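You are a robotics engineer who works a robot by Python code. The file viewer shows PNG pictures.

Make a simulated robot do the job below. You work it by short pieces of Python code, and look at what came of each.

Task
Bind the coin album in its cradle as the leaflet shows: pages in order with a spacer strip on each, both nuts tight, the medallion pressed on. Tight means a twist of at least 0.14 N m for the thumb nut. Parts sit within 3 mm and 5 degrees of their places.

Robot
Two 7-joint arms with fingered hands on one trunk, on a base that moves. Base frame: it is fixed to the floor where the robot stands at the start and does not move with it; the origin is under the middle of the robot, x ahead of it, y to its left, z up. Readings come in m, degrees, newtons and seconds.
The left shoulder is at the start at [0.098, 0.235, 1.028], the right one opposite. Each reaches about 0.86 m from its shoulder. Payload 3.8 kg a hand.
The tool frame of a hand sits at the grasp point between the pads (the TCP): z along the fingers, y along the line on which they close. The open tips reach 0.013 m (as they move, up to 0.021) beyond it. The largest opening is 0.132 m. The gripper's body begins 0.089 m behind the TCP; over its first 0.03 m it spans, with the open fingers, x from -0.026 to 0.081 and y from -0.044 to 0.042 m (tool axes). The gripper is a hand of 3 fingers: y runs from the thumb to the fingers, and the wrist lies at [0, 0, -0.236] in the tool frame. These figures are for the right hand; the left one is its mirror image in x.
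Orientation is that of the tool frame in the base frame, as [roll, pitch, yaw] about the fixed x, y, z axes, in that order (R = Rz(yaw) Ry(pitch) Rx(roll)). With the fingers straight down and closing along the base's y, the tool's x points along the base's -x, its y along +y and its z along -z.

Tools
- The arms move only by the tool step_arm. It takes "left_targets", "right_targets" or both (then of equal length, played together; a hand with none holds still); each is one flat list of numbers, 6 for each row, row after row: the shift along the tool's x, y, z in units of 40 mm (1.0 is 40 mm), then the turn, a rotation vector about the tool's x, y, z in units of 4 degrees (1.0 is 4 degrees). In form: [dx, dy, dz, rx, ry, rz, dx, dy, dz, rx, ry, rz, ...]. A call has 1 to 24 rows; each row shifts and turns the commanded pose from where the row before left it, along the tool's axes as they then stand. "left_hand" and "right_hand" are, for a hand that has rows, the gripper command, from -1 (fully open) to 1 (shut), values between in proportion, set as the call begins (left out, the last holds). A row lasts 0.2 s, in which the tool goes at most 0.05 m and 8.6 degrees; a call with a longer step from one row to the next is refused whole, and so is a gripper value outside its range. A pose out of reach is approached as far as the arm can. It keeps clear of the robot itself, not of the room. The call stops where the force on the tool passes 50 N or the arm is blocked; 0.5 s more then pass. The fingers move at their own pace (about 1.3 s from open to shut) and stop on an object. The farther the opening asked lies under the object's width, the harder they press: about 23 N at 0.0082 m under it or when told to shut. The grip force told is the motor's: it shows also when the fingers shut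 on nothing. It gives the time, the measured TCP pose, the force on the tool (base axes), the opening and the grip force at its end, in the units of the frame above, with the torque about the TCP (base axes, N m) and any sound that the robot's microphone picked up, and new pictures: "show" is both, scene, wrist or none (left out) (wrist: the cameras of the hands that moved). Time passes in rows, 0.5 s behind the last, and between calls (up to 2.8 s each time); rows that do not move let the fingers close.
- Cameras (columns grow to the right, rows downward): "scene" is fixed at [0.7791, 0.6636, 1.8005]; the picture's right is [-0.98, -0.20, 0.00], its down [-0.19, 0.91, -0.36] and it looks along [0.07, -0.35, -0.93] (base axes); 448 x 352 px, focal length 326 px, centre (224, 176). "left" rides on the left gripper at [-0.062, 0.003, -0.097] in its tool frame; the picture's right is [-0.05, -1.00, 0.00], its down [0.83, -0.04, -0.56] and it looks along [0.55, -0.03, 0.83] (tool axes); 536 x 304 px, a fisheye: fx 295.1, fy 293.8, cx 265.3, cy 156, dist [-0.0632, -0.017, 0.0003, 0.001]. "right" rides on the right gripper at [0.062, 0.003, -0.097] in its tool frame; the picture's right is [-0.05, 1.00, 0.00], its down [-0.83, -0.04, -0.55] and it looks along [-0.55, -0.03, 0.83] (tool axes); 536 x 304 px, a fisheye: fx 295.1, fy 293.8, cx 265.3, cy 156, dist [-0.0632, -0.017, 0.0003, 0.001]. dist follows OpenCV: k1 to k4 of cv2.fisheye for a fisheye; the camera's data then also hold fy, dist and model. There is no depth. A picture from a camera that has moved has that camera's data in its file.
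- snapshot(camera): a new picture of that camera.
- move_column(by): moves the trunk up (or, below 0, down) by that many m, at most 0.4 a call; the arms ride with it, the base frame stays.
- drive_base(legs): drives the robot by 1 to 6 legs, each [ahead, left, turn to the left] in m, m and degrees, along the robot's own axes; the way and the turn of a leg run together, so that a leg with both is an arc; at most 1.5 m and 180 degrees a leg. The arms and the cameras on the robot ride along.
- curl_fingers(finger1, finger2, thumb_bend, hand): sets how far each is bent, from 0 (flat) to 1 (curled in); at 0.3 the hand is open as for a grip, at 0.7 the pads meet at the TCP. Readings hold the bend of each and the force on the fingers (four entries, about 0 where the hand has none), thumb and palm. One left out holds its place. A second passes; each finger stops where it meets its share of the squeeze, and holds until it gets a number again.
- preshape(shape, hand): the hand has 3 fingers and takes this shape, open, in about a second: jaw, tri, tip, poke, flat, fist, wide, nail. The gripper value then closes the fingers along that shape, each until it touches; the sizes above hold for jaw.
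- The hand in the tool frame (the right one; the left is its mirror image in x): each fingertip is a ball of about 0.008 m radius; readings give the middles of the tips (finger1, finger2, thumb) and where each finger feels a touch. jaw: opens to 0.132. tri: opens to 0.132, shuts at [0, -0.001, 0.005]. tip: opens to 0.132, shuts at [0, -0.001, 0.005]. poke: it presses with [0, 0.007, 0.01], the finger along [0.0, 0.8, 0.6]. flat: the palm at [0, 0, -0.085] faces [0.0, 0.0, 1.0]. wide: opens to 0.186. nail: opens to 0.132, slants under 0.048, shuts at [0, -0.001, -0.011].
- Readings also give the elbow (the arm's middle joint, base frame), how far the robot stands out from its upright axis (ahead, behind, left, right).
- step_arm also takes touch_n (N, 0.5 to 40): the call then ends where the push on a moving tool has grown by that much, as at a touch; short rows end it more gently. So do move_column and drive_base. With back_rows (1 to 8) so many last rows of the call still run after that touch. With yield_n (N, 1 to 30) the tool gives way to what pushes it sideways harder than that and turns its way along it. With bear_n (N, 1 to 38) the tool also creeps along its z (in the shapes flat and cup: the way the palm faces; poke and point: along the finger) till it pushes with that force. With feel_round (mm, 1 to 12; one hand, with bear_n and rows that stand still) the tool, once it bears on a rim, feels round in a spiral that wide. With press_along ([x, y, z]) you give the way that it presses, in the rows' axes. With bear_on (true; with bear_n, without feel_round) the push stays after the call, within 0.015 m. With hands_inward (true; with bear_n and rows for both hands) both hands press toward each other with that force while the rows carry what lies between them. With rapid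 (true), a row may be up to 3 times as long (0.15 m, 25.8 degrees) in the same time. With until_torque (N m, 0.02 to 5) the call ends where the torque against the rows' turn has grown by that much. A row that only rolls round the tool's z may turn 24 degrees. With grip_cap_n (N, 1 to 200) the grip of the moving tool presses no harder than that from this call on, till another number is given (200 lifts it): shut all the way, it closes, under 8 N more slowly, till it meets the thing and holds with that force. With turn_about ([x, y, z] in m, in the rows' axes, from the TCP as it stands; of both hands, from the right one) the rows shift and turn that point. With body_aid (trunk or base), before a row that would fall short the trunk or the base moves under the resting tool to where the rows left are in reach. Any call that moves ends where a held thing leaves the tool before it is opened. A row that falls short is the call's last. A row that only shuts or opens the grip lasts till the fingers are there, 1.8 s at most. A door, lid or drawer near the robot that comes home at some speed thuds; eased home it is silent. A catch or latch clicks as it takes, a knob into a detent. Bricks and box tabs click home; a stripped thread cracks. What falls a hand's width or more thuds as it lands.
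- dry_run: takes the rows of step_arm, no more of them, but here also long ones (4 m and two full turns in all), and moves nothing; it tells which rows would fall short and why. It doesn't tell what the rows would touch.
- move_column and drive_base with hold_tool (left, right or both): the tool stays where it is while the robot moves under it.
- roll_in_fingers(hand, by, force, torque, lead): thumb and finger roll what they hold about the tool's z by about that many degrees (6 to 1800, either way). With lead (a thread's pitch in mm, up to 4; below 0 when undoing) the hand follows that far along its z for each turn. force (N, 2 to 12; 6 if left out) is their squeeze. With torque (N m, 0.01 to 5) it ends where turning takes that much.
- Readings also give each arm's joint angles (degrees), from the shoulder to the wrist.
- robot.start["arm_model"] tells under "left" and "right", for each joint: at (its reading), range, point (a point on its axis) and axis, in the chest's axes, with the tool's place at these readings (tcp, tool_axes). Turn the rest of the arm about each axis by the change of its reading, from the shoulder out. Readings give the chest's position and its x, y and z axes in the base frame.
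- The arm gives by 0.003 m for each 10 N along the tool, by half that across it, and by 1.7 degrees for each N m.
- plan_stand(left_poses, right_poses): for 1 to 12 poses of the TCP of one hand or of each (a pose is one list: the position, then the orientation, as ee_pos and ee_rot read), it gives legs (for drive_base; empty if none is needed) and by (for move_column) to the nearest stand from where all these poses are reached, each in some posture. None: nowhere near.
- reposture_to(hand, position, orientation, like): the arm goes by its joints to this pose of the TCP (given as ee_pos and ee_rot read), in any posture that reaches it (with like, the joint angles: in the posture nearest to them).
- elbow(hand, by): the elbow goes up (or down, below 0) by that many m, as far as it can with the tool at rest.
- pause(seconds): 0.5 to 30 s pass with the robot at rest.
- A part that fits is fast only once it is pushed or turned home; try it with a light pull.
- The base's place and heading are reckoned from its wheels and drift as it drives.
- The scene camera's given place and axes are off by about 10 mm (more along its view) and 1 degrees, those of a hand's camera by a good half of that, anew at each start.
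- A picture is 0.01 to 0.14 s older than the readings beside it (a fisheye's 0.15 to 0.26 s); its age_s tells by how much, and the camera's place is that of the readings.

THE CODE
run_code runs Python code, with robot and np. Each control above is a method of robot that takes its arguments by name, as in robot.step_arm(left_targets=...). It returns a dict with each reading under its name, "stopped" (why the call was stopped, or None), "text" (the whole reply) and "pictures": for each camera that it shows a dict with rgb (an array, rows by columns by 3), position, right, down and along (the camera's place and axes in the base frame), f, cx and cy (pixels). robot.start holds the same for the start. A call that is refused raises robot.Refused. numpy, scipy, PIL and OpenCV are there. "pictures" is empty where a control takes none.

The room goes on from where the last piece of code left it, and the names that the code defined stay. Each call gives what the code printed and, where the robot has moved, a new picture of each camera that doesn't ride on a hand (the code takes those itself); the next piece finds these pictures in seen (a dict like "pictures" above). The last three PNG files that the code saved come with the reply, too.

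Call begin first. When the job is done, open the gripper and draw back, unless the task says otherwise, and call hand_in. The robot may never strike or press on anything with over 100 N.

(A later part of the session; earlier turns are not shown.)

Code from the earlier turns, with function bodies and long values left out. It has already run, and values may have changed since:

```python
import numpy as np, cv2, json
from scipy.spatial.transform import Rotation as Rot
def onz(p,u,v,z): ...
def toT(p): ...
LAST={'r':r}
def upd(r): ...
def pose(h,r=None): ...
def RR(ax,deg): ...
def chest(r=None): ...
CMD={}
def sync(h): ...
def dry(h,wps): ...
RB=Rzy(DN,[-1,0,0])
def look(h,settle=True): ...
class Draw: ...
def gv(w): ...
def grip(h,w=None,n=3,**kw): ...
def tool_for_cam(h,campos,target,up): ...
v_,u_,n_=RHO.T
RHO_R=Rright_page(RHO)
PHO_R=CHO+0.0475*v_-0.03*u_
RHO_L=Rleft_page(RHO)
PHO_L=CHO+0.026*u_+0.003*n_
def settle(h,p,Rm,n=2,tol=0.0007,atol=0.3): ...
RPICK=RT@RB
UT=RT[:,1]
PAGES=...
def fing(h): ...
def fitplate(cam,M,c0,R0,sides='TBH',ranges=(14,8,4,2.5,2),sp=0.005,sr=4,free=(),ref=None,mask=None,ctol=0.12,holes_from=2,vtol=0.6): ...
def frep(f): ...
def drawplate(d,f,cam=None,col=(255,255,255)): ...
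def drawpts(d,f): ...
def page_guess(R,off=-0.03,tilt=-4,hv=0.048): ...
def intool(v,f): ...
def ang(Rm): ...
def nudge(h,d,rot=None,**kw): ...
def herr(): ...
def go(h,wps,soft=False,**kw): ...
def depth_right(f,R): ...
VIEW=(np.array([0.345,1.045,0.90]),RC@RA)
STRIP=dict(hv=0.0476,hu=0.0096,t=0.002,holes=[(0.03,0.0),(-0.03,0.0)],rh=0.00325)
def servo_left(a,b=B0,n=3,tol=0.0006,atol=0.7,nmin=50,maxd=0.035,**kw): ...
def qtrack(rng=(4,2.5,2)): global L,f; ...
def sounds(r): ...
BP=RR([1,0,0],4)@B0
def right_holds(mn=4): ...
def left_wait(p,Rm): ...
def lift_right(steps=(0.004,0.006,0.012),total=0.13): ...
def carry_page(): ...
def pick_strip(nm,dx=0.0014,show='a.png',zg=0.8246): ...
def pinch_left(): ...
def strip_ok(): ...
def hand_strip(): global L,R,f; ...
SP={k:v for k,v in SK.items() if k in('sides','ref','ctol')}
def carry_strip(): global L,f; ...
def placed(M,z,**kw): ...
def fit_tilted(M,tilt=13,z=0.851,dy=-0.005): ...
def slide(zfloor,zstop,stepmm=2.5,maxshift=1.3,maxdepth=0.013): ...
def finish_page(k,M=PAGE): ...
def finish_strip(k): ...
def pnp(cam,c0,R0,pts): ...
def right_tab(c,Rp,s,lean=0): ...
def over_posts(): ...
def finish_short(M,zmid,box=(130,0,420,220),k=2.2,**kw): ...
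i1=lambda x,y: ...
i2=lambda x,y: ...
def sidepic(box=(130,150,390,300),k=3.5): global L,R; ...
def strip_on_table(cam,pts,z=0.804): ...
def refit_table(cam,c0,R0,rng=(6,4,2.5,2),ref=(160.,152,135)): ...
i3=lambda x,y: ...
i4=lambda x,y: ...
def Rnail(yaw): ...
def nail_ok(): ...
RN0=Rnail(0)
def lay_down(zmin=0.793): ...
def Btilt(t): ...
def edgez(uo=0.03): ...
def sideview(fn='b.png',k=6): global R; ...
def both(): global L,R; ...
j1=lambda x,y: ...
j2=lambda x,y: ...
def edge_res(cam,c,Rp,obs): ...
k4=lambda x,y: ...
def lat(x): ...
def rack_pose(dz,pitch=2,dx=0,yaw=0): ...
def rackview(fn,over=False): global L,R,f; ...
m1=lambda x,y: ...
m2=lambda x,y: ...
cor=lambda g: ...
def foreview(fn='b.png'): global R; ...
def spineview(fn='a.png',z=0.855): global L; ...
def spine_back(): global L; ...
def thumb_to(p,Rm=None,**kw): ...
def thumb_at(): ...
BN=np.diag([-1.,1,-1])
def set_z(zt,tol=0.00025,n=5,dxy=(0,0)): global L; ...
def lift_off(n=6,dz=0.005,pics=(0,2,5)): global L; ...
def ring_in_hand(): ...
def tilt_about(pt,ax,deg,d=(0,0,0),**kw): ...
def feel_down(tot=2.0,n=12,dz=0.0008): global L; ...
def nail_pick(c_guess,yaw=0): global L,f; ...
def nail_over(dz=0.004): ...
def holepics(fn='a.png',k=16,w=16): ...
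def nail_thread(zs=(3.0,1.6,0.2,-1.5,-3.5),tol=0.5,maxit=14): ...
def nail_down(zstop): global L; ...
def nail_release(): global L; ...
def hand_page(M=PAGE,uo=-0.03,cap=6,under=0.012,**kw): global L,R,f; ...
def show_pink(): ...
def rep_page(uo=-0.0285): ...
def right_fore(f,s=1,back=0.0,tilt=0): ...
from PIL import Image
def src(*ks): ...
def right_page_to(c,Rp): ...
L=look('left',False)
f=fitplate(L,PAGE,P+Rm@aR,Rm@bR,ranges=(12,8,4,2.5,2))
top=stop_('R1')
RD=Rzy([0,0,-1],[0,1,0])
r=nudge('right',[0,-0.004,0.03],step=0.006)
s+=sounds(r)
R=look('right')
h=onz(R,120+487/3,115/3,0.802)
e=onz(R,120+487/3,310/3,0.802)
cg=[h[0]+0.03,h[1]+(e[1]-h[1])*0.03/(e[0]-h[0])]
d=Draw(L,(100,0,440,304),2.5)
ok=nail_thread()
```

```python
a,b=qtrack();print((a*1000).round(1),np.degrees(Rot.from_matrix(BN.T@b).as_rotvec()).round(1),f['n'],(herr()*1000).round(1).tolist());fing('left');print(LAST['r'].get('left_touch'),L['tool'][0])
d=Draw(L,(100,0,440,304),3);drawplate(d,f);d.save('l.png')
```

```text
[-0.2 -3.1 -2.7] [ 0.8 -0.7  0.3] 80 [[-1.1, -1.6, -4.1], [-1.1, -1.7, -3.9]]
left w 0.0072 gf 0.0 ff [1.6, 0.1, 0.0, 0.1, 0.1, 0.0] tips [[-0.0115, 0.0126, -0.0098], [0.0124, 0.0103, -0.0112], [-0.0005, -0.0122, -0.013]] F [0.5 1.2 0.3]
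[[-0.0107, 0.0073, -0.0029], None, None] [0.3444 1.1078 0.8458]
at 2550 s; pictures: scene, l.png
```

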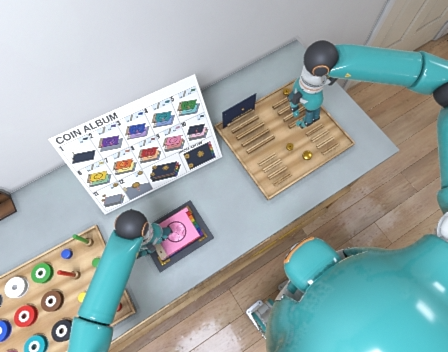

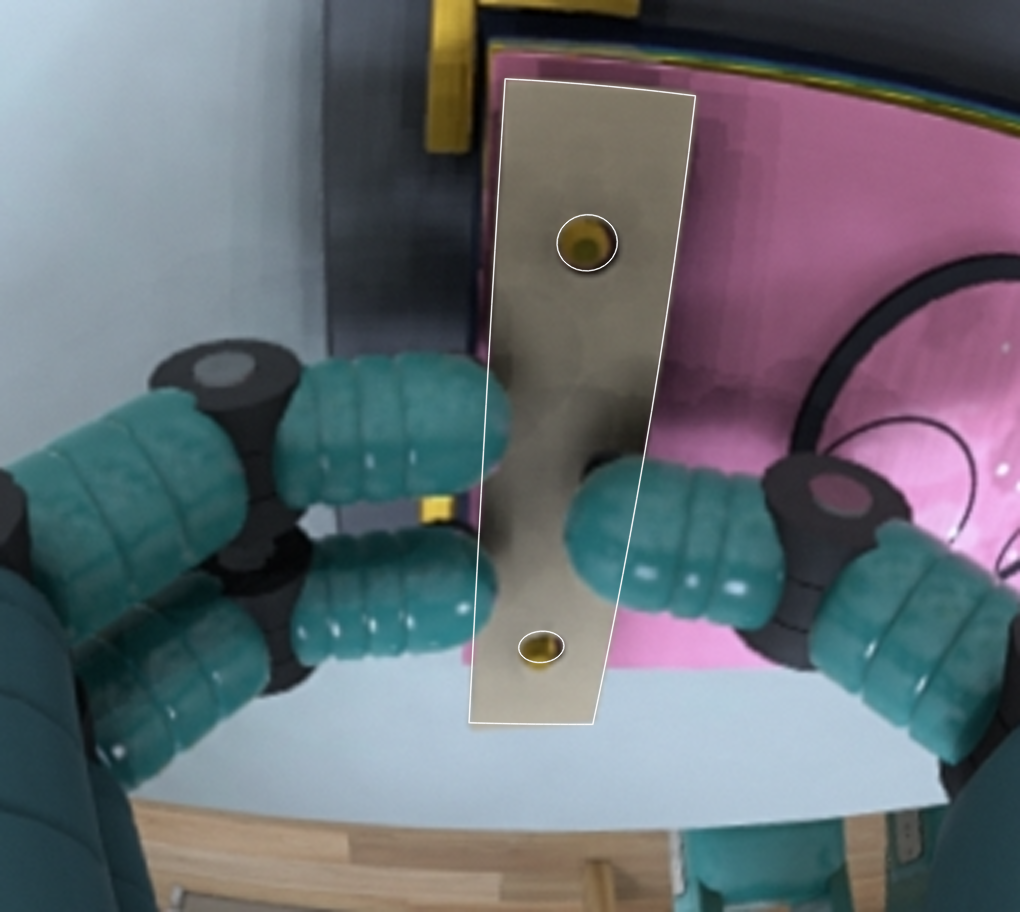

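```python
r=grip('left',0.025,n=5,grip_cap_n=10);print(sounds(r));L=look('left');fing('left');Draw(L,(100,0,440,304),2.5).save('a.png')
CMD['left']=L['tool'];nudge('left',[0,0,0.008],step=0.003);nudge('left',[0,0,0.045],step=0.012)
go('left',[([0.345,1.07,0.925],RN0)]);upd(robot.preshape(shape='jaw',hand='left'))
spineview('l.png',z=0.854);Draw(L,(200,35,340,135),7).save('b.png');spine_back();g=placed(STRIP,0.838,**SP)
```

```text
[]
left w 0.0235 gf 0.0 ff [0.1, 0.0, 0.1, 0.0, 0.0, 0.0] tips [[-0.0123, 0.021, -0.011], [0.0128, 0.0205, -0.0097], [-0.0003, -0.0201, -0.012]] F [-1.1 -0.2 -0.6]
placed: holes [[-0.5, -1.5], [-0.4, -1.1]] z [0.8385 0.8381] z if on posts [0.8365 0.8366] rot [ 0.4 -0.4 -0.3] inl 84 / 85
at 2568 s; pictures: scene, a.png, l.png, b.png
```

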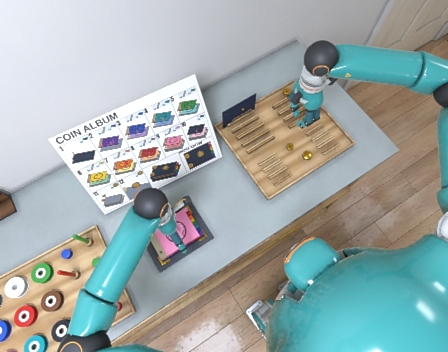

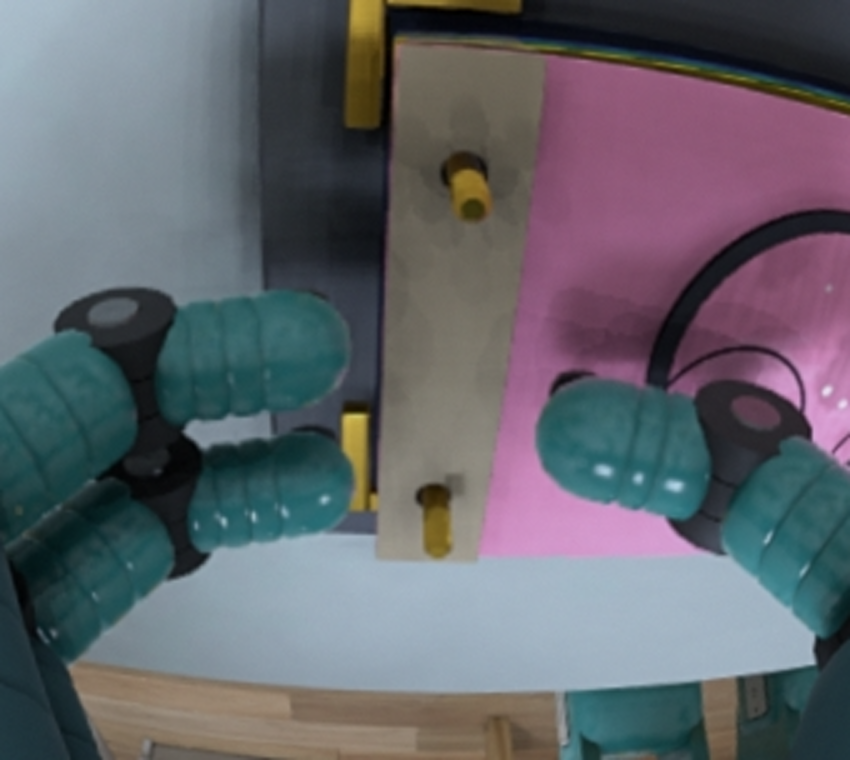

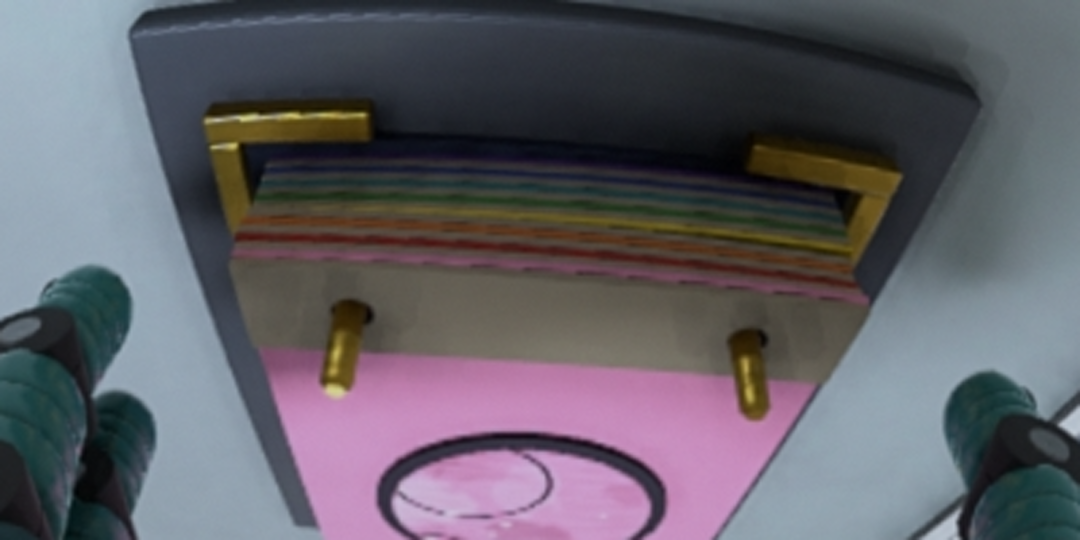

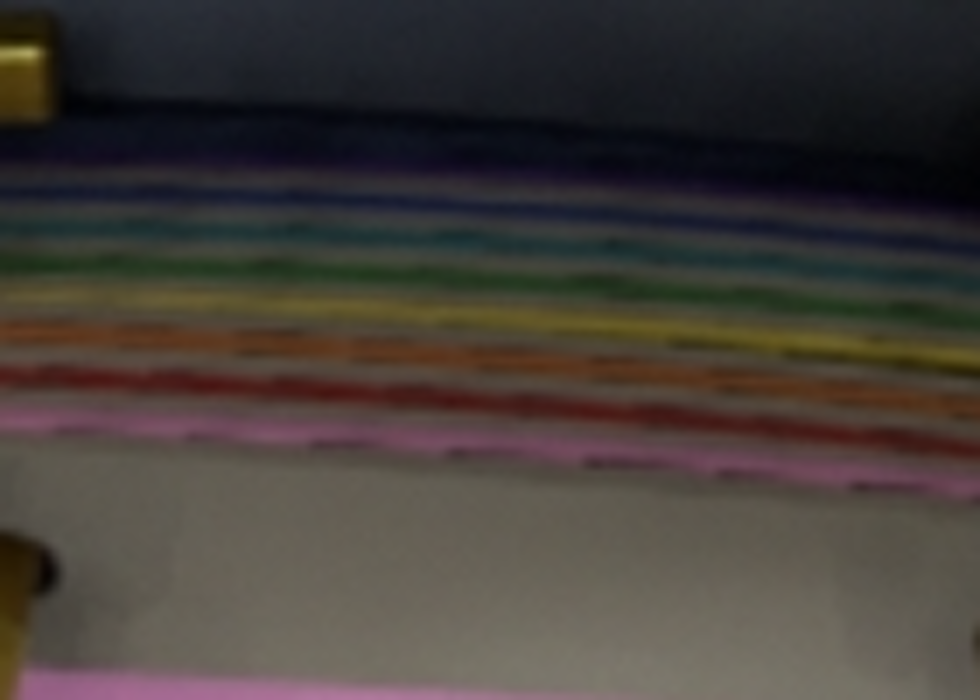

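```python
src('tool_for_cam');print(PAGES['cover'],UT,VIEW)
pc,Rc=tool_for_cam('right',np.array([0.38,0.63,0.99]),np.array([0.5645,0.6575,0.86]),np.array([0,0,1.]));print(pc,Rc)
print(dry('right',[(pc,Rc)]))
pl,Rl=tool_for_cam('left',np.array([0.44,0.95,1.0]),np.array([0.55,0.95,0.80]),np.array([1,0,0.]));print(pl,Rl)
print(dry('left',[(pl,Rl)]))
```

```text
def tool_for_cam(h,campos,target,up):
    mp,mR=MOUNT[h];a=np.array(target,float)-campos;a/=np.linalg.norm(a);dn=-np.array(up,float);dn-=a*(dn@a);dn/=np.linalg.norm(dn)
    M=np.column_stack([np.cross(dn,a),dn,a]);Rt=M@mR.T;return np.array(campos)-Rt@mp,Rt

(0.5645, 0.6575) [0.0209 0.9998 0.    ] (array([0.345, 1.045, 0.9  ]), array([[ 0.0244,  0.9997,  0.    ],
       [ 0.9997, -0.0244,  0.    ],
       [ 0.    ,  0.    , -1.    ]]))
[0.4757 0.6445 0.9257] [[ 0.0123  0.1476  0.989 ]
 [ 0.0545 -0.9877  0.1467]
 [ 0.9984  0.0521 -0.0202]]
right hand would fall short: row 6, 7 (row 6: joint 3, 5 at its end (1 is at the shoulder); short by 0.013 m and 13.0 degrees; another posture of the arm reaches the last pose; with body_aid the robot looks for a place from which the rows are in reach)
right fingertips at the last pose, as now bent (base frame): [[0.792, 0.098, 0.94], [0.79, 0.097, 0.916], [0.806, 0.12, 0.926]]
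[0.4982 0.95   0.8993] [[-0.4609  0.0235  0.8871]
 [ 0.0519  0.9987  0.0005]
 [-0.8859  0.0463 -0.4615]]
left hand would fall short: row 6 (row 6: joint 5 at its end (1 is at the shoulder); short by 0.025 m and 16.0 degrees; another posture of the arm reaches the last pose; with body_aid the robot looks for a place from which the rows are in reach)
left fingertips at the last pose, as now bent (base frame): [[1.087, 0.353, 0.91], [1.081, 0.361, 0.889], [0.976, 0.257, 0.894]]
at 2568 s; pictures: scene
```

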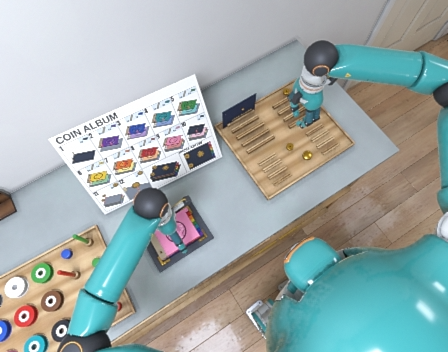

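```python
go('right',[([0.42,0.62,0.98],RR([0,0,1],-45)@RB),([0.46,0.655,0.93],RR([0,1,0],-12)@RD)],step=0.03,ang=6,grip=-1)
Vc1=look('right');Draw(Vc1,(0,0,536,304),2).save('a.png')
go('right',[([0.44,0.75,0.95],RR([0,1,0],-12)@RD),([0.44,0.87,0.93],RR([1,0,0],12)@RR([0,1,0],-12)@RD)],step=0.03,ang=6)
Vl=look('right');Draw(Vl,(100,0,536,304),2.6).save('b.png')
```

```text
pose error [0.0021 0.0023 0.0009] 0.3000000000000149
at 2575 s; pictures: scene, a.png, b.png
```

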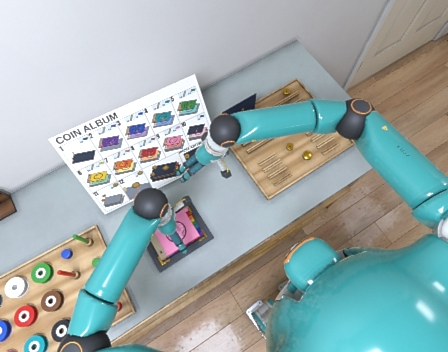

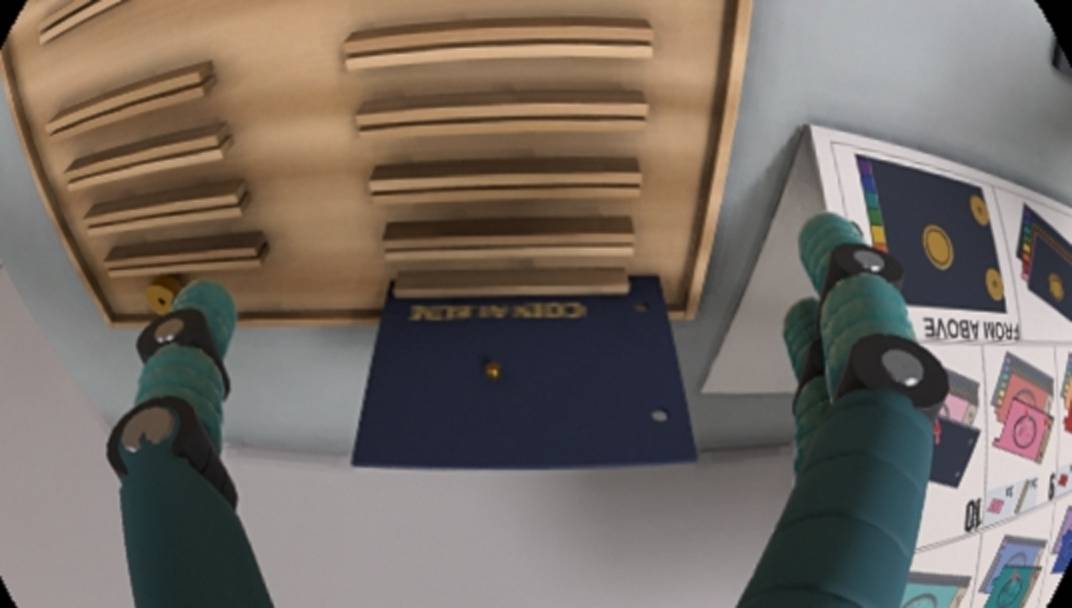

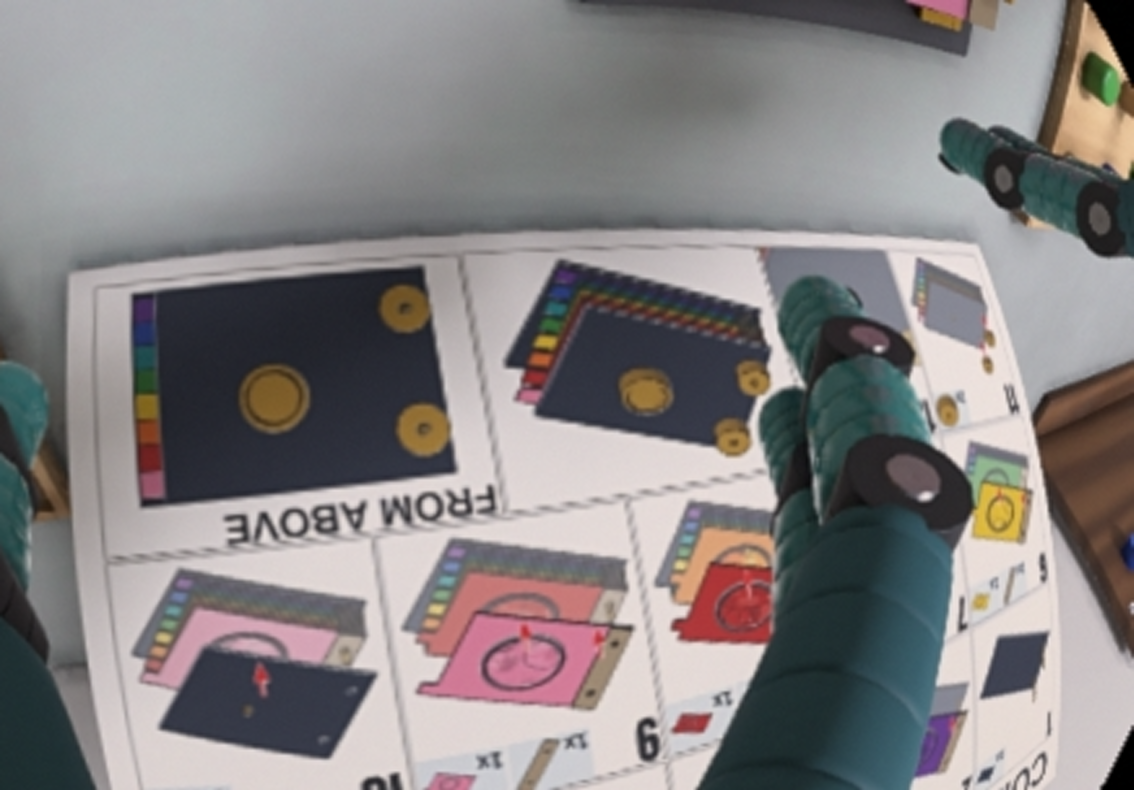

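```python
COVER=dict(hv=0.051,hu=0.0665,t=0.0025,holes=[(0.03,0.0555),(-0.03,0.0555)],rh=0.00325)
Rp=np.column_stack([[0,0,1.],UT,np.cross([0,0,1.],UT)])
g=fitplate(Vc1,COVER,np.array([0.5645,0.6575,0.856]),Rp,sides='THE',ranges=(10,6,4,2.5,2,2),free=('hv','hu','uh'),sp=0.003,sr=1.0,holes_from=2)
frep(g);print(g['c'],g['M'],np.degrees(Rot.from_matrix(Rp.T@g['R']).as_rotvec()).round(1))
d=Draw(Vc1,(160,120,370,250),5);drawplate(d,g);drawpts(d,g);d.save('a.png');gcov=g
print(Vc1['rgb'][200,300],g['ref'])
```

```text
fit d(mm) [ 2.3 -1.9 -2.2] deg [-0.   0.3  0.1] extra [ 0.44 -0.71 -1.72] inl 167 / 168 [20, 19] rms 0.15 sd [0.6 0.1 0.7] [0.2 0.2 0.1]
[0.5667 0.6555 0.8583] {'hv': np.float64(0.05144112826267916), 'hu': np.float64(0.06579179028193938), 't': 0.0025, 'holes': [(0.03, np.float64(0.05377767570075483)), (-0.03, np.float64(0.05377767570075483))], 'rh': 0.00325} [-0.   0.3  0.1]
[36 39 56] [34.9403 38.0644 53.9249]
at 2575 s; pictures: a.png
```

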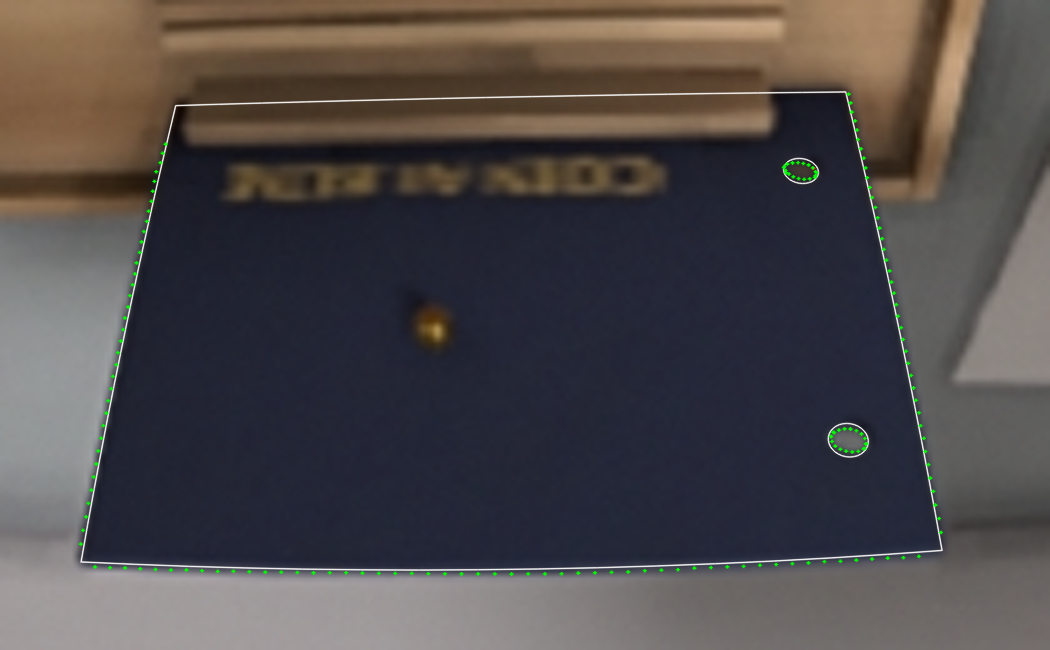

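```python
COVER=dict(hv=0.051,hu=0.0658,t=0.0025,holes=[(0.03,0.0538),(-0.03,0.0538)],rh=0.00325)
go('right',[([0.44,0.75,0.97],RR([0,1,0],-12)@RD),([0.47,0.66,0.99],RR([0,0,1],-45)@RB),([0.5655,0.63,0.98],RPICK)],step=0.03,ang=6,grip=gv(0.03))
Vc2=look('right')
go('right',[([0.5655,0.63,0.935],RPICK)],step=0.015);Vc3=look('right')
top=np.array([0.5655,0.6555,0.9075])
for v,fn_ in((Vc2,'a.png'),(Vc3,'b.png')):
    d=Draw(v,(180,0,360,304),3.3);d.line([top-0.0658*UT,top+0.0658*UT],(255,255,255));d.save(fn_)
```

```text
DRY: right hand would fall short: row 21 (row 21: the arm is stretched; short by 0.014 m and 5.0 degrees; the last pose is in reach with the trunk moved by -0.05 m; with body_aid the robot looks for a place from which the rows are in reach)
Traceback (most recent call last):
  File "code280", line 2, in <module>
    go('right',[([0.44,0.75,0.97],RR([0,1,0],-12)@RD),([0.47,0.66,0.99],RR([0,0,1],-45)@RB),([0.5655,0.63,0.98],RPICK)],step=0.03,ang=6,grip=gv(0.03))
    ~~^^^^^^^^^^^^^^^^^^^^^^^^^^^^^^^^^^^^^^^^^^^^^^^^^^^^^^^^^^^^^^^^^^^^^^^^^^^^^^^^^^^^^^^^^^^^^^^^^^^^^^^^^^^^^^^^^^^^^^^^^^^^^^^^^^^^^^^^^^^^^^^^
  File "code53", line 6, in go
    if r is None: raise Halt('dry run failed')
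                  ^^^^^^^^^^^^^^^^^^^^^^^^^^^^
Halt: dry run failed
at 2575 s; pictures: scene
```

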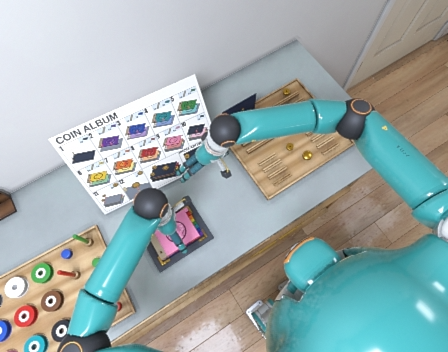

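```python
go('right',[([0.44,0.75,0.97],RR([0,1,0],-12)@RD),([0.45,0.66,0.99],RR([0,0,1],-45)@RB),([0.47,0.62,0.99],RPICK)],step=0.03,ang=6,grip=gv(0.03))
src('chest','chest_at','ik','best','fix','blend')
print(chest())
for z in (0.98,0.93,0.905):
    print(z,dry('right',[([0.5655,0.63,z],RPICK)]).split('\n')[0])
print('nut2',dry('right',[([0.557,0.4535,0.81],RPICK)]).split('\n')[0])
print({k:v for k,v in LAST['r'].items() if 'left' not in k and 'right' not in k and k not in('text','pictures')})
```

```text
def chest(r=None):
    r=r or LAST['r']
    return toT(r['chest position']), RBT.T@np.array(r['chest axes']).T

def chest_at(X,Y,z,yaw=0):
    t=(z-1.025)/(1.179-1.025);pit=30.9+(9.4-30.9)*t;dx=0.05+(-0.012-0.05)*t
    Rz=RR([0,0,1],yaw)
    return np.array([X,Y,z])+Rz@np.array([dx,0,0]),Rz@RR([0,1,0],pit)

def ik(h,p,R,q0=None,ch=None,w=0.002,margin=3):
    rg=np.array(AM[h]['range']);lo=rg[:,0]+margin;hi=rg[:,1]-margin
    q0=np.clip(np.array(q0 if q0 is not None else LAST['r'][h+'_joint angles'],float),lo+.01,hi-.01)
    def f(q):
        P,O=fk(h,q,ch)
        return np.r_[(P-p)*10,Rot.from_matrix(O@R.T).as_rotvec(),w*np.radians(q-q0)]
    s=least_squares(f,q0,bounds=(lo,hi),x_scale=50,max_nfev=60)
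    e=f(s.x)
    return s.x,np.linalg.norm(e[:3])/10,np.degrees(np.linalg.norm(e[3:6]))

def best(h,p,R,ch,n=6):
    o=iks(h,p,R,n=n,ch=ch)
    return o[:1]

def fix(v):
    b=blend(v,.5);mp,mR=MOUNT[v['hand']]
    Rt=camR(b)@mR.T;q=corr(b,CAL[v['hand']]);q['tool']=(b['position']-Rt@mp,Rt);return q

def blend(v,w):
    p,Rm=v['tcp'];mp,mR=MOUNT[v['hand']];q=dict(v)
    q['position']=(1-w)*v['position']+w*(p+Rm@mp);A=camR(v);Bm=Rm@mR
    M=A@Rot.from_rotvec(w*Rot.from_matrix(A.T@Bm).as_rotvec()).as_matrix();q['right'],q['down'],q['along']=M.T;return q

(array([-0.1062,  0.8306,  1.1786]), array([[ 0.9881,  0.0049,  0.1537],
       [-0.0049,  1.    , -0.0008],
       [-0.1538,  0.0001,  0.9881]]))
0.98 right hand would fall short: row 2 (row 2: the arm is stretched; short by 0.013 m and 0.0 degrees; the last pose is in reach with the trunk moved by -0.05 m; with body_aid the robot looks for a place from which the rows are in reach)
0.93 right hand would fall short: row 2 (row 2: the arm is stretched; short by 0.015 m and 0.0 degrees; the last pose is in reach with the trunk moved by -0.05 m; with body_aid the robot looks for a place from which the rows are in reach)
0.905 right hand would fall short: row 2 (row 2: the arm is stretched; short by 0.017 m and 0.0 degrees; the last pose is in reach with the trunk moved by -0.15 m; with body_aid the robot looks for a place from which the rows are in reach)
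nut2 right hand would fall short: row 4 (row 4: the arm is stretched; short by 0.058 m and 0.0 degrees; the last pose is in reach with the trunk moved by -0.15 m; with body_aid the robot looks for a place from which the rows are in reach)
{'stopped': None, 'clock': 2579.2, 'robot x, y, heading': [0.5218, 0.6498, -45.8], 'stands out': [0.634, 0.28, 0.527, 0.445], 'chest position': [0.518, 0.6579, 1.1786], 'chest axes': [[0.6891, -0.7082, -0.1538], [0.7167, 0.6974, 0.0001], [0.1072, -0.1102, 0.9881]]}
at 2579 s; pictures: scene
```

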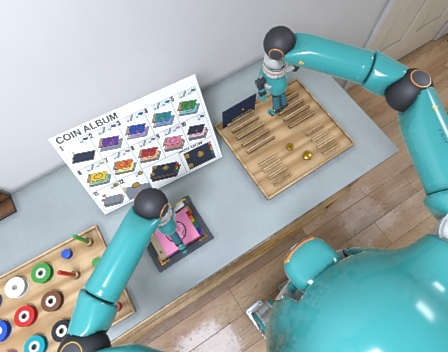

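```python
go('left',[([0.345,1.045,0.97],None)],step=0.03)
r=upd(robot.move_column(by=-0.08,hold_tool='both'));print(r['stopped'],chest()[0],r['stands out'],pose('left')[0],pose('right')[0],sounds(r))
sync('left');sync('right')
for z in (0.98,0.905):
    print(z,dry('right',[([0.5655,0.63,z],RPICK)]).split('\n')[0])
print('nut2',dry('right',[([0.557,0.4535,0.81],RPICK)]).split('\n')[0])
print('post',dry('right',[([0.375,1.106,0.86],RPICK)]).split('\n')[0])
print(r['right_joint angles'],r['left_joint angles'],toT(r['right_elbow']),toT(r['left_elbow']))
```

```text
None [-0.0607  0.8312  1.0985] [0.634, 0.28, 0.54, 0.474] [0.3461 1.0465 0.9714] [0.472  0.6202 0.9924] []
0.98 every row is in reach
0.905 every row is in reach
nut2 every row is in reach
post right hand would fall short: row 6, 7 (row 6: the arm would meet the other arm; short by 0.046 m and 0.0 degrees; no clear posture reaches the last pose from here; it does with the base 0.2 m ahead and 0.0 to the left; with body_aid the robot looks for a place from which the rows are in reach)
[107.8, 60.3, -58.0, 83.2, -86.4, 106.0, 49.2] [92.1, 71.9, -42.1, 116.7, -80.3, 107.7, -113.4] [0.259  0.4293 1.1415] [0.2109 1.2992 1.1092]
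at 2582 s; pictures: scene
```

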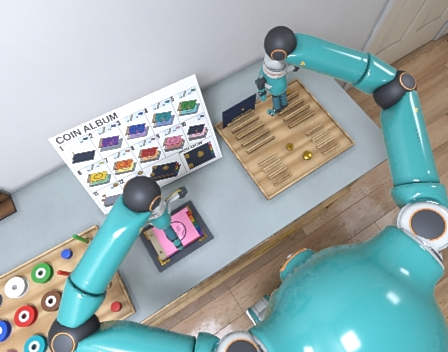

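```python
go('right',[([0.5655,0.63,0.98],RPICK)],step=0.03)
Vc2=look('right')
go('right',[([0.5655,0.63,0.935],RPICK)],step=0.015);Vc3=look('right')
top=np.array([0.5655,0.6555,0.9075])
ims=[]
for v in(Vc2,Vc3):
    d=Draw(v,(180,0,360,304),3);d.line([top-0.0658*UT,top+0.0658*UT],(255,255,255));ims.append(np.array(d.im))
Image.fromarray(np.hstack(ims)).save('a.png');print(Vc2['tool'][0],Vc3['tool'][0])
```

```text
pose error [-0.0011  0.001  -0.0033] 0.4123105133080117
[0.5659 0.6309 0.9794] [0.5644 0.6315 0.9315]
at 2586 s; pictures: scene, a.png
```

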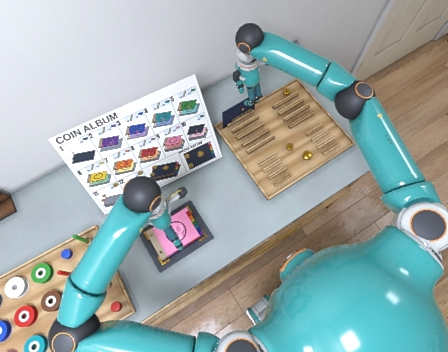

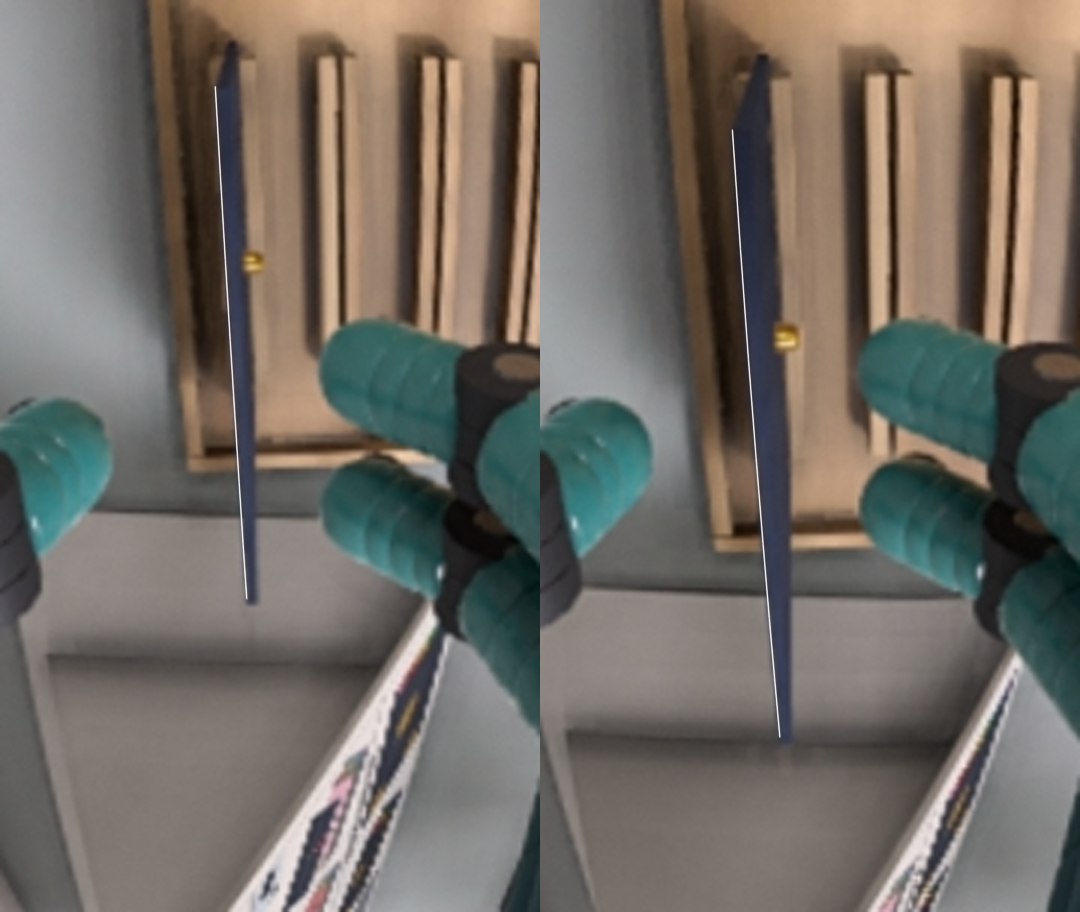

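```python
print(v_,n_,PHO_R,PHO_L);print(RHO_R.round(2));print(RHO_L.round(2))
print(dry('left',[([0.33,1.03,0.99],CMD['left'][1]),(PHO_L+0.07*n_,RHO_L),(PHO_L,RHO_L)]).split('\n')[0])
print(dry('right',[([0.55,0.62,1.03],RPICK),([0.40,0.60,1.05],RPICK),(PHO_R+0.08*v_,RHO_R),(PHO_R,RHO_R)]).split('\n')[0])
UO=-0.035
top=np.array([0.5643,0.6565,0.9078]);pg=top+UO*UT-[0,0,0.002]
grip('right',0.012,n=3,grip_cap_n=200)
v=settle('right',pg+[0,0,0.020],RPICK,n=2);print(v['err'])
r=go('right',[(pg+[0,0,0.004],RPICK)],step=0.004,touch_n=3,check=False,soft=True);v1=look('right');print('down err',((v1['tool'][0]-pg)*1000).round(1),LAST['r']['right_finger forces'])
d=Draw(v1,(170,20,370,290),3);d.line([top-0.065*UT,top+0.065*UT],(255,255,255));d.save('a.png')
```

```text
[ 0.4545 -0.5417  0.7071] [-0.4545  0.5417  0.7071] [0.3286 0.805  0.9936] [0.3486 0.8683 0.9621]
[[-0.77 -0.45 -0.45]
 [-0.64  0.54  0.54]
 [ 0.    0.71 -0.71]]
[[ 0.77  0.45  0.45]
 [ 0.64 -0.54 -0.54]
 [-0.    0.71 -0.71]]
left hand would fall short: row 5 (row 5: joint 4, 6 at its end (1 is at the shoulder); short by 0.005 m and 3.0 degrees; another posture of the arm reaches the last pose; with body_aid the robot looks for a place from which the rows are in reach)
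every row is in reach
(array([1.1, 0.4, 0.4]), array([ 0.07, -0.37, -0.17]))
down err [ 0.2 -2.1  3.6] [0.0, 0.1, 0.0, 0.0, 0.1, 0.0]
at 2592 s; pictures: scene, a.png
```

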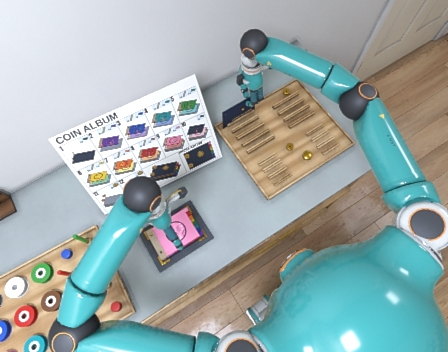

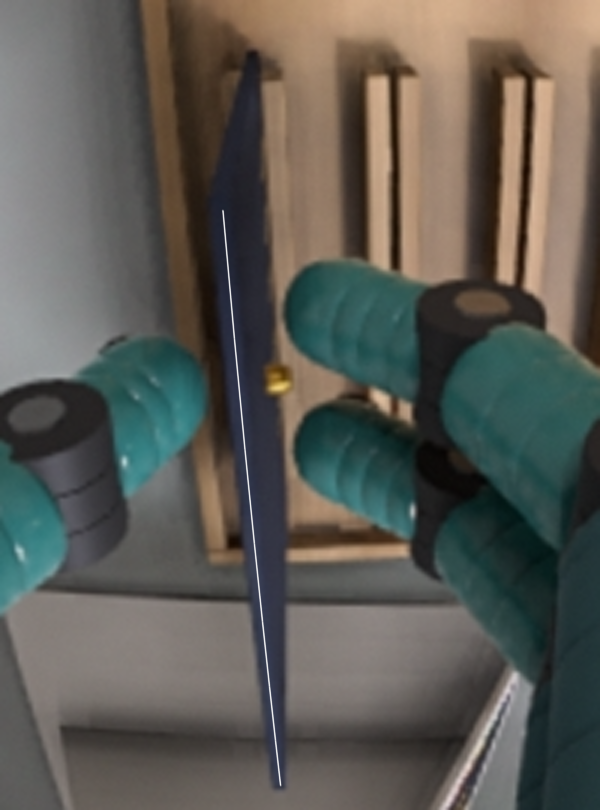

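```python
nudge('right',[0,0.001,-0.0036],step=0.002);v1=look('right');print('down err',((v1['tool'][0]-pg)*1000).round(1))
r=grip('right',None,n=4);fing('right')
assert right_holds()
lift_right(total=0.05);fing('right');print(LAST['r'].get('right_touch'))
go('right',[([0.53,0.615,1.01],RPICK),([0.45,0.60,1.05],RPICK)],step=0.015);fing('right')
r=upd(robot.pause(seconds=2));print(r['right_mean force'])
R=look('right');Draw(R,(120,0,420,304),3).save('r.png')
```

```text
down err [ 0.7 -0.9  0.1]
right w 0.0 gf 23.0 ff [10.9, 9.7, 0.0, 0.0, 20.3, 0.0] tips [[0.0126, 0.006, 0.005], [-0.0121, 0.0072, 0.0042], [0.0, -0.0075, 0.0032]] F [0.8 0.1 0.2]
right w 0.0 gf 22.9 ff [10.7, 10.4, 0.1, 0.0, 21.0, 0.0] tips [[0.0126, 0.006, 0.005], [-0.0121, 0.0072, 0.0042], [0.0, -0.0075, 0.0032]] F [-0.4  0.1 -0.4]
[[0.011, 0.0005, 0.0051], [-0.0119, 0.0014, 0.0041], [-0.0001, -0.0022, 0.0034]]
right w 0.0 gf 23.0 ff [10.7, 10.4, 0.0, 0.0, 21.0, 0.0] tips [[0.0126, 0.006, 0.005], [-0.0121, 0.0072, 0.0042], [-0.0001, -0.0068, 0.0032]] F [-0.1  0.4 -0.2]
[-0.16, 0.15, -0.48]
at 2606 s; pictures: scene, r.png
```

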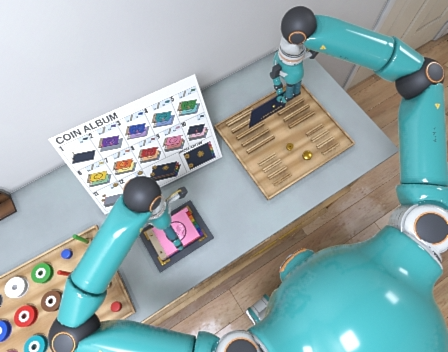

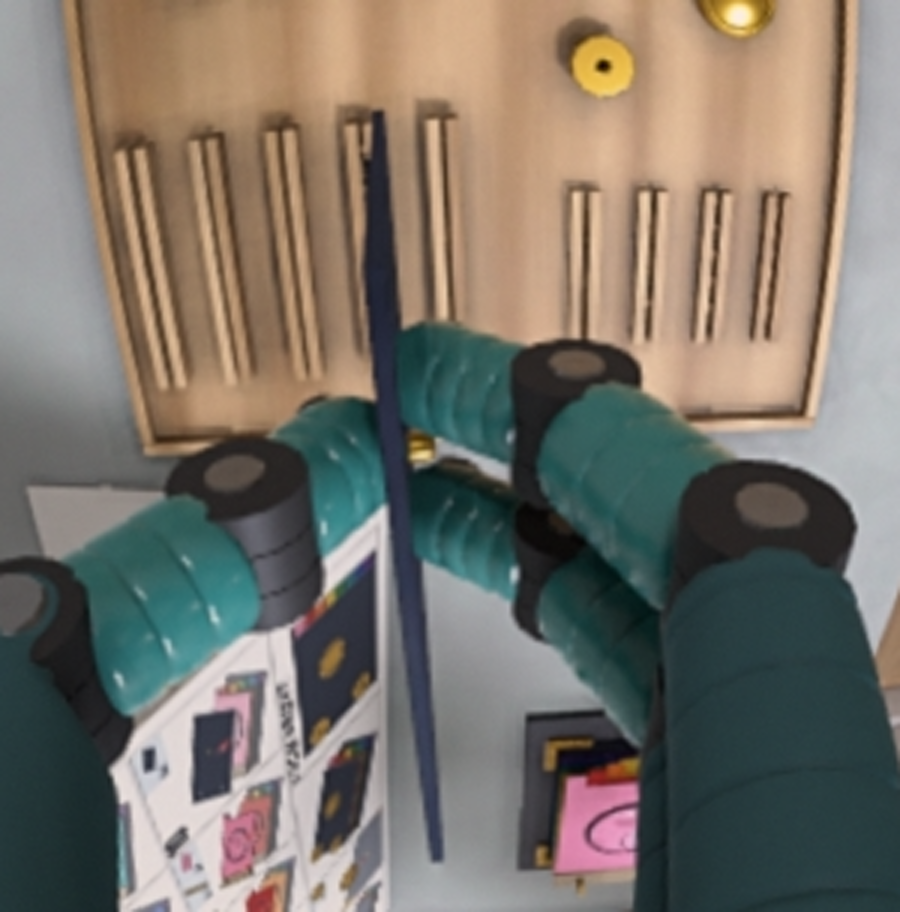

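```python
r=upd(robot.move_column(by=0.08,hold_tool='both'));print(r['stopped'],chest()[0]);sync('left');sync('right');fing('right')
left_wait(PHO_L+0.08*n_,RHO_L)
go('right',[([0.40,0.60,1.05],RPICK),(PHO_R+0.08*v_,RHO_R),(PHO_R,RHO_R)],step=0.02,ang=4);fing('right');print(LAST['r'].get('right_touch'))
R=look('right');L=look('left',False);c0,R0=page_guess(R,-0.036,-6,COVER['hv']-0.001)
f=fitplate(L,COVER,c0,R0,sides='TBH',sr=6);frep(f);print('right depth',depth_right(f,R),ang(intool(R,f)[1]))
d=Draw(L,(0,0,536,304),2);drawplate(d,f);drawpts(d,f);d.save('l.png');d=Draw(R,(120,0,420,304),2.5);drawplate(d,f);d.save('r.png')
```

```text
None [-0.1058  0.8316  1.1771]
right w 0.0 gf 22.9 ff [10.5, 10.7, 0.0, 0.1, 21.3, 0.0] tips [[0.0126, 0.006, 0.005], [-0.0122, 0.0065, 0.0052], [0.0003, -0.0079, 0.0032]] F [ 0.8  0.4 -0.2]
right w 0.0 gf 23.3 ff [10.7, 10.6, 0.0, 0.0, 21.4, 0.0] tips [[0.0126, 0.006, 0.005], [-0.0122, 0.0065, 0.0052], [0.0003, -0.0079, 0.0032]] F [-0.1 -0.1 -0.3]
[[0.0121, 0.0011, 0.0049], [-0.0119, 0.001, 0.0043], [-0.0006, -0.0015, 0.0037]]
fit d(mm) [ 3.  -3.   3.5] deg [-0.6  1.5  0.5] extra [] inl 129 / 136 [19, 18] rms 0.24 sd [0.1 0.1 0.1] [0.2 0.2 0.1]
right depth [10.3, 10.3, 9.5] [132.2  -1.2 122.1]
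at 2617 s; pictures: scene, l.png, r.png
```

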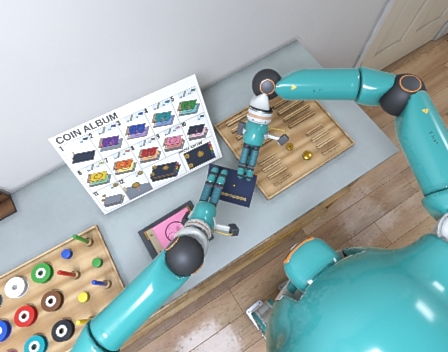

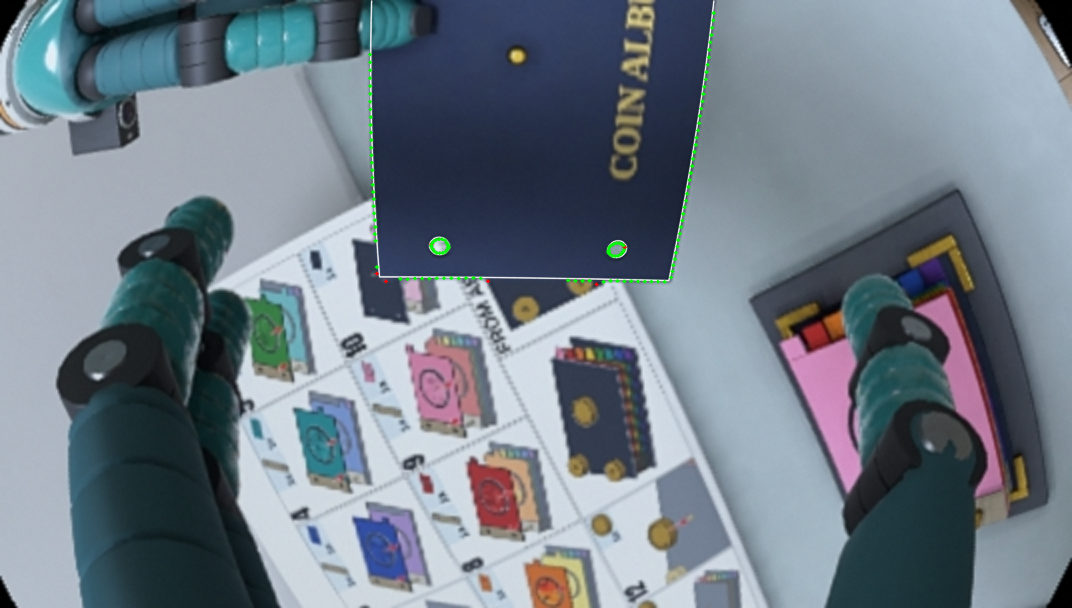

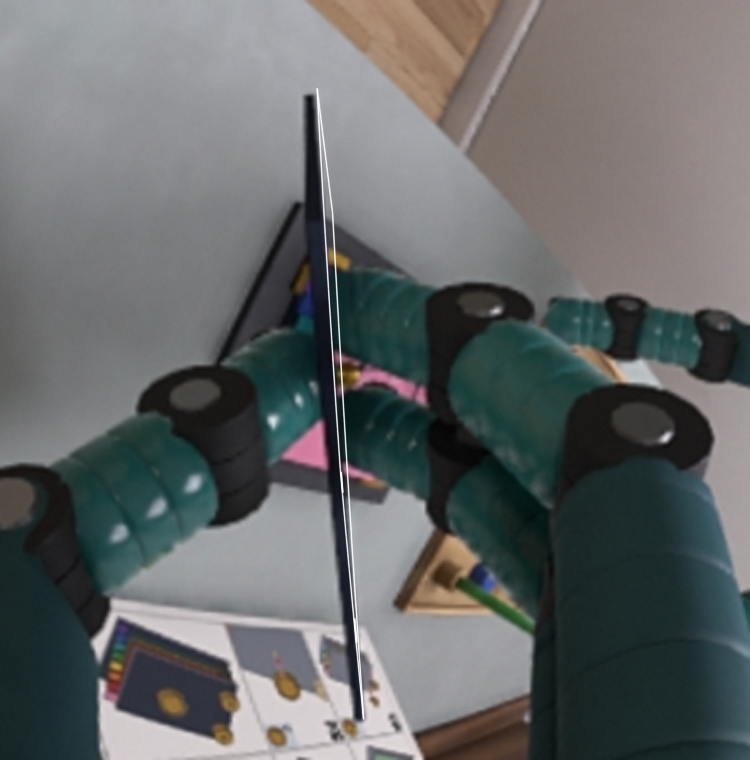

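```python
APC=np.array([-0.018,0.002,0.0016])
servo_left(APC+[0,0,0.025],BP,n=1,maxd=0.08,nmin=80)
for t in (0.0025,0.003):
    g=fitplate(L,{**COVER,'t':t},f['c'],f['R'],ranges=(4,2.5,2,2),free=('hv','uh'),holes_from=0);frep(g);print(g['M'])
d=Draw(L,(130,0,430,230),3.5);drawplate(d,f);drawpts(d,f);d.save('l.png')
R=look('right',False);d=Draw(R,(120,0,420,304),2.5);drawplate(d,f);d.save('r.png')
```

```text
servo: in hand [-17.2   2.6  27.4] [0.5 0.1 0.2] inl 138 [7, 15] rms 0.24
fit d(mm) [ 0.   0.9 -1.2] deg [ 0.1 -0.  -0. ] extra [0.5  0.32] inl 144 / 153 [8, 19] rms 0.20 sd [0.  0.3 0.3] [0.1 0.1 0. ]
{'hv': np.float64(0.05149989415332712), 'hu': 0.0658, 't': 0.0025, 'holes': [(0.03, np.float64(0.05411516702256892)), (-0.03, np.float64(0.05411516702256892))], 'rh': 0.00325}
fit d(mm) [ 0.   0.4 -0.9] deg [ 0.1 -0.  -0. ] extra [0.29 0.62] inl 144 / 152 [8, 19] rms 0.21 sd [0.  0.3 0.3] [0.1 0.1 0. ]
{'hv': np.float64(0.051287708951421866), 'hu': 0.0658, 't': 0.003, 'holes': [(0.03, np.float64(0.05442412255039198)), (-0.03, np.float64(0.05442412255039198))], 'rh': 0.00325}
at 2620 s; pictures: scene, l.png, r.png
```

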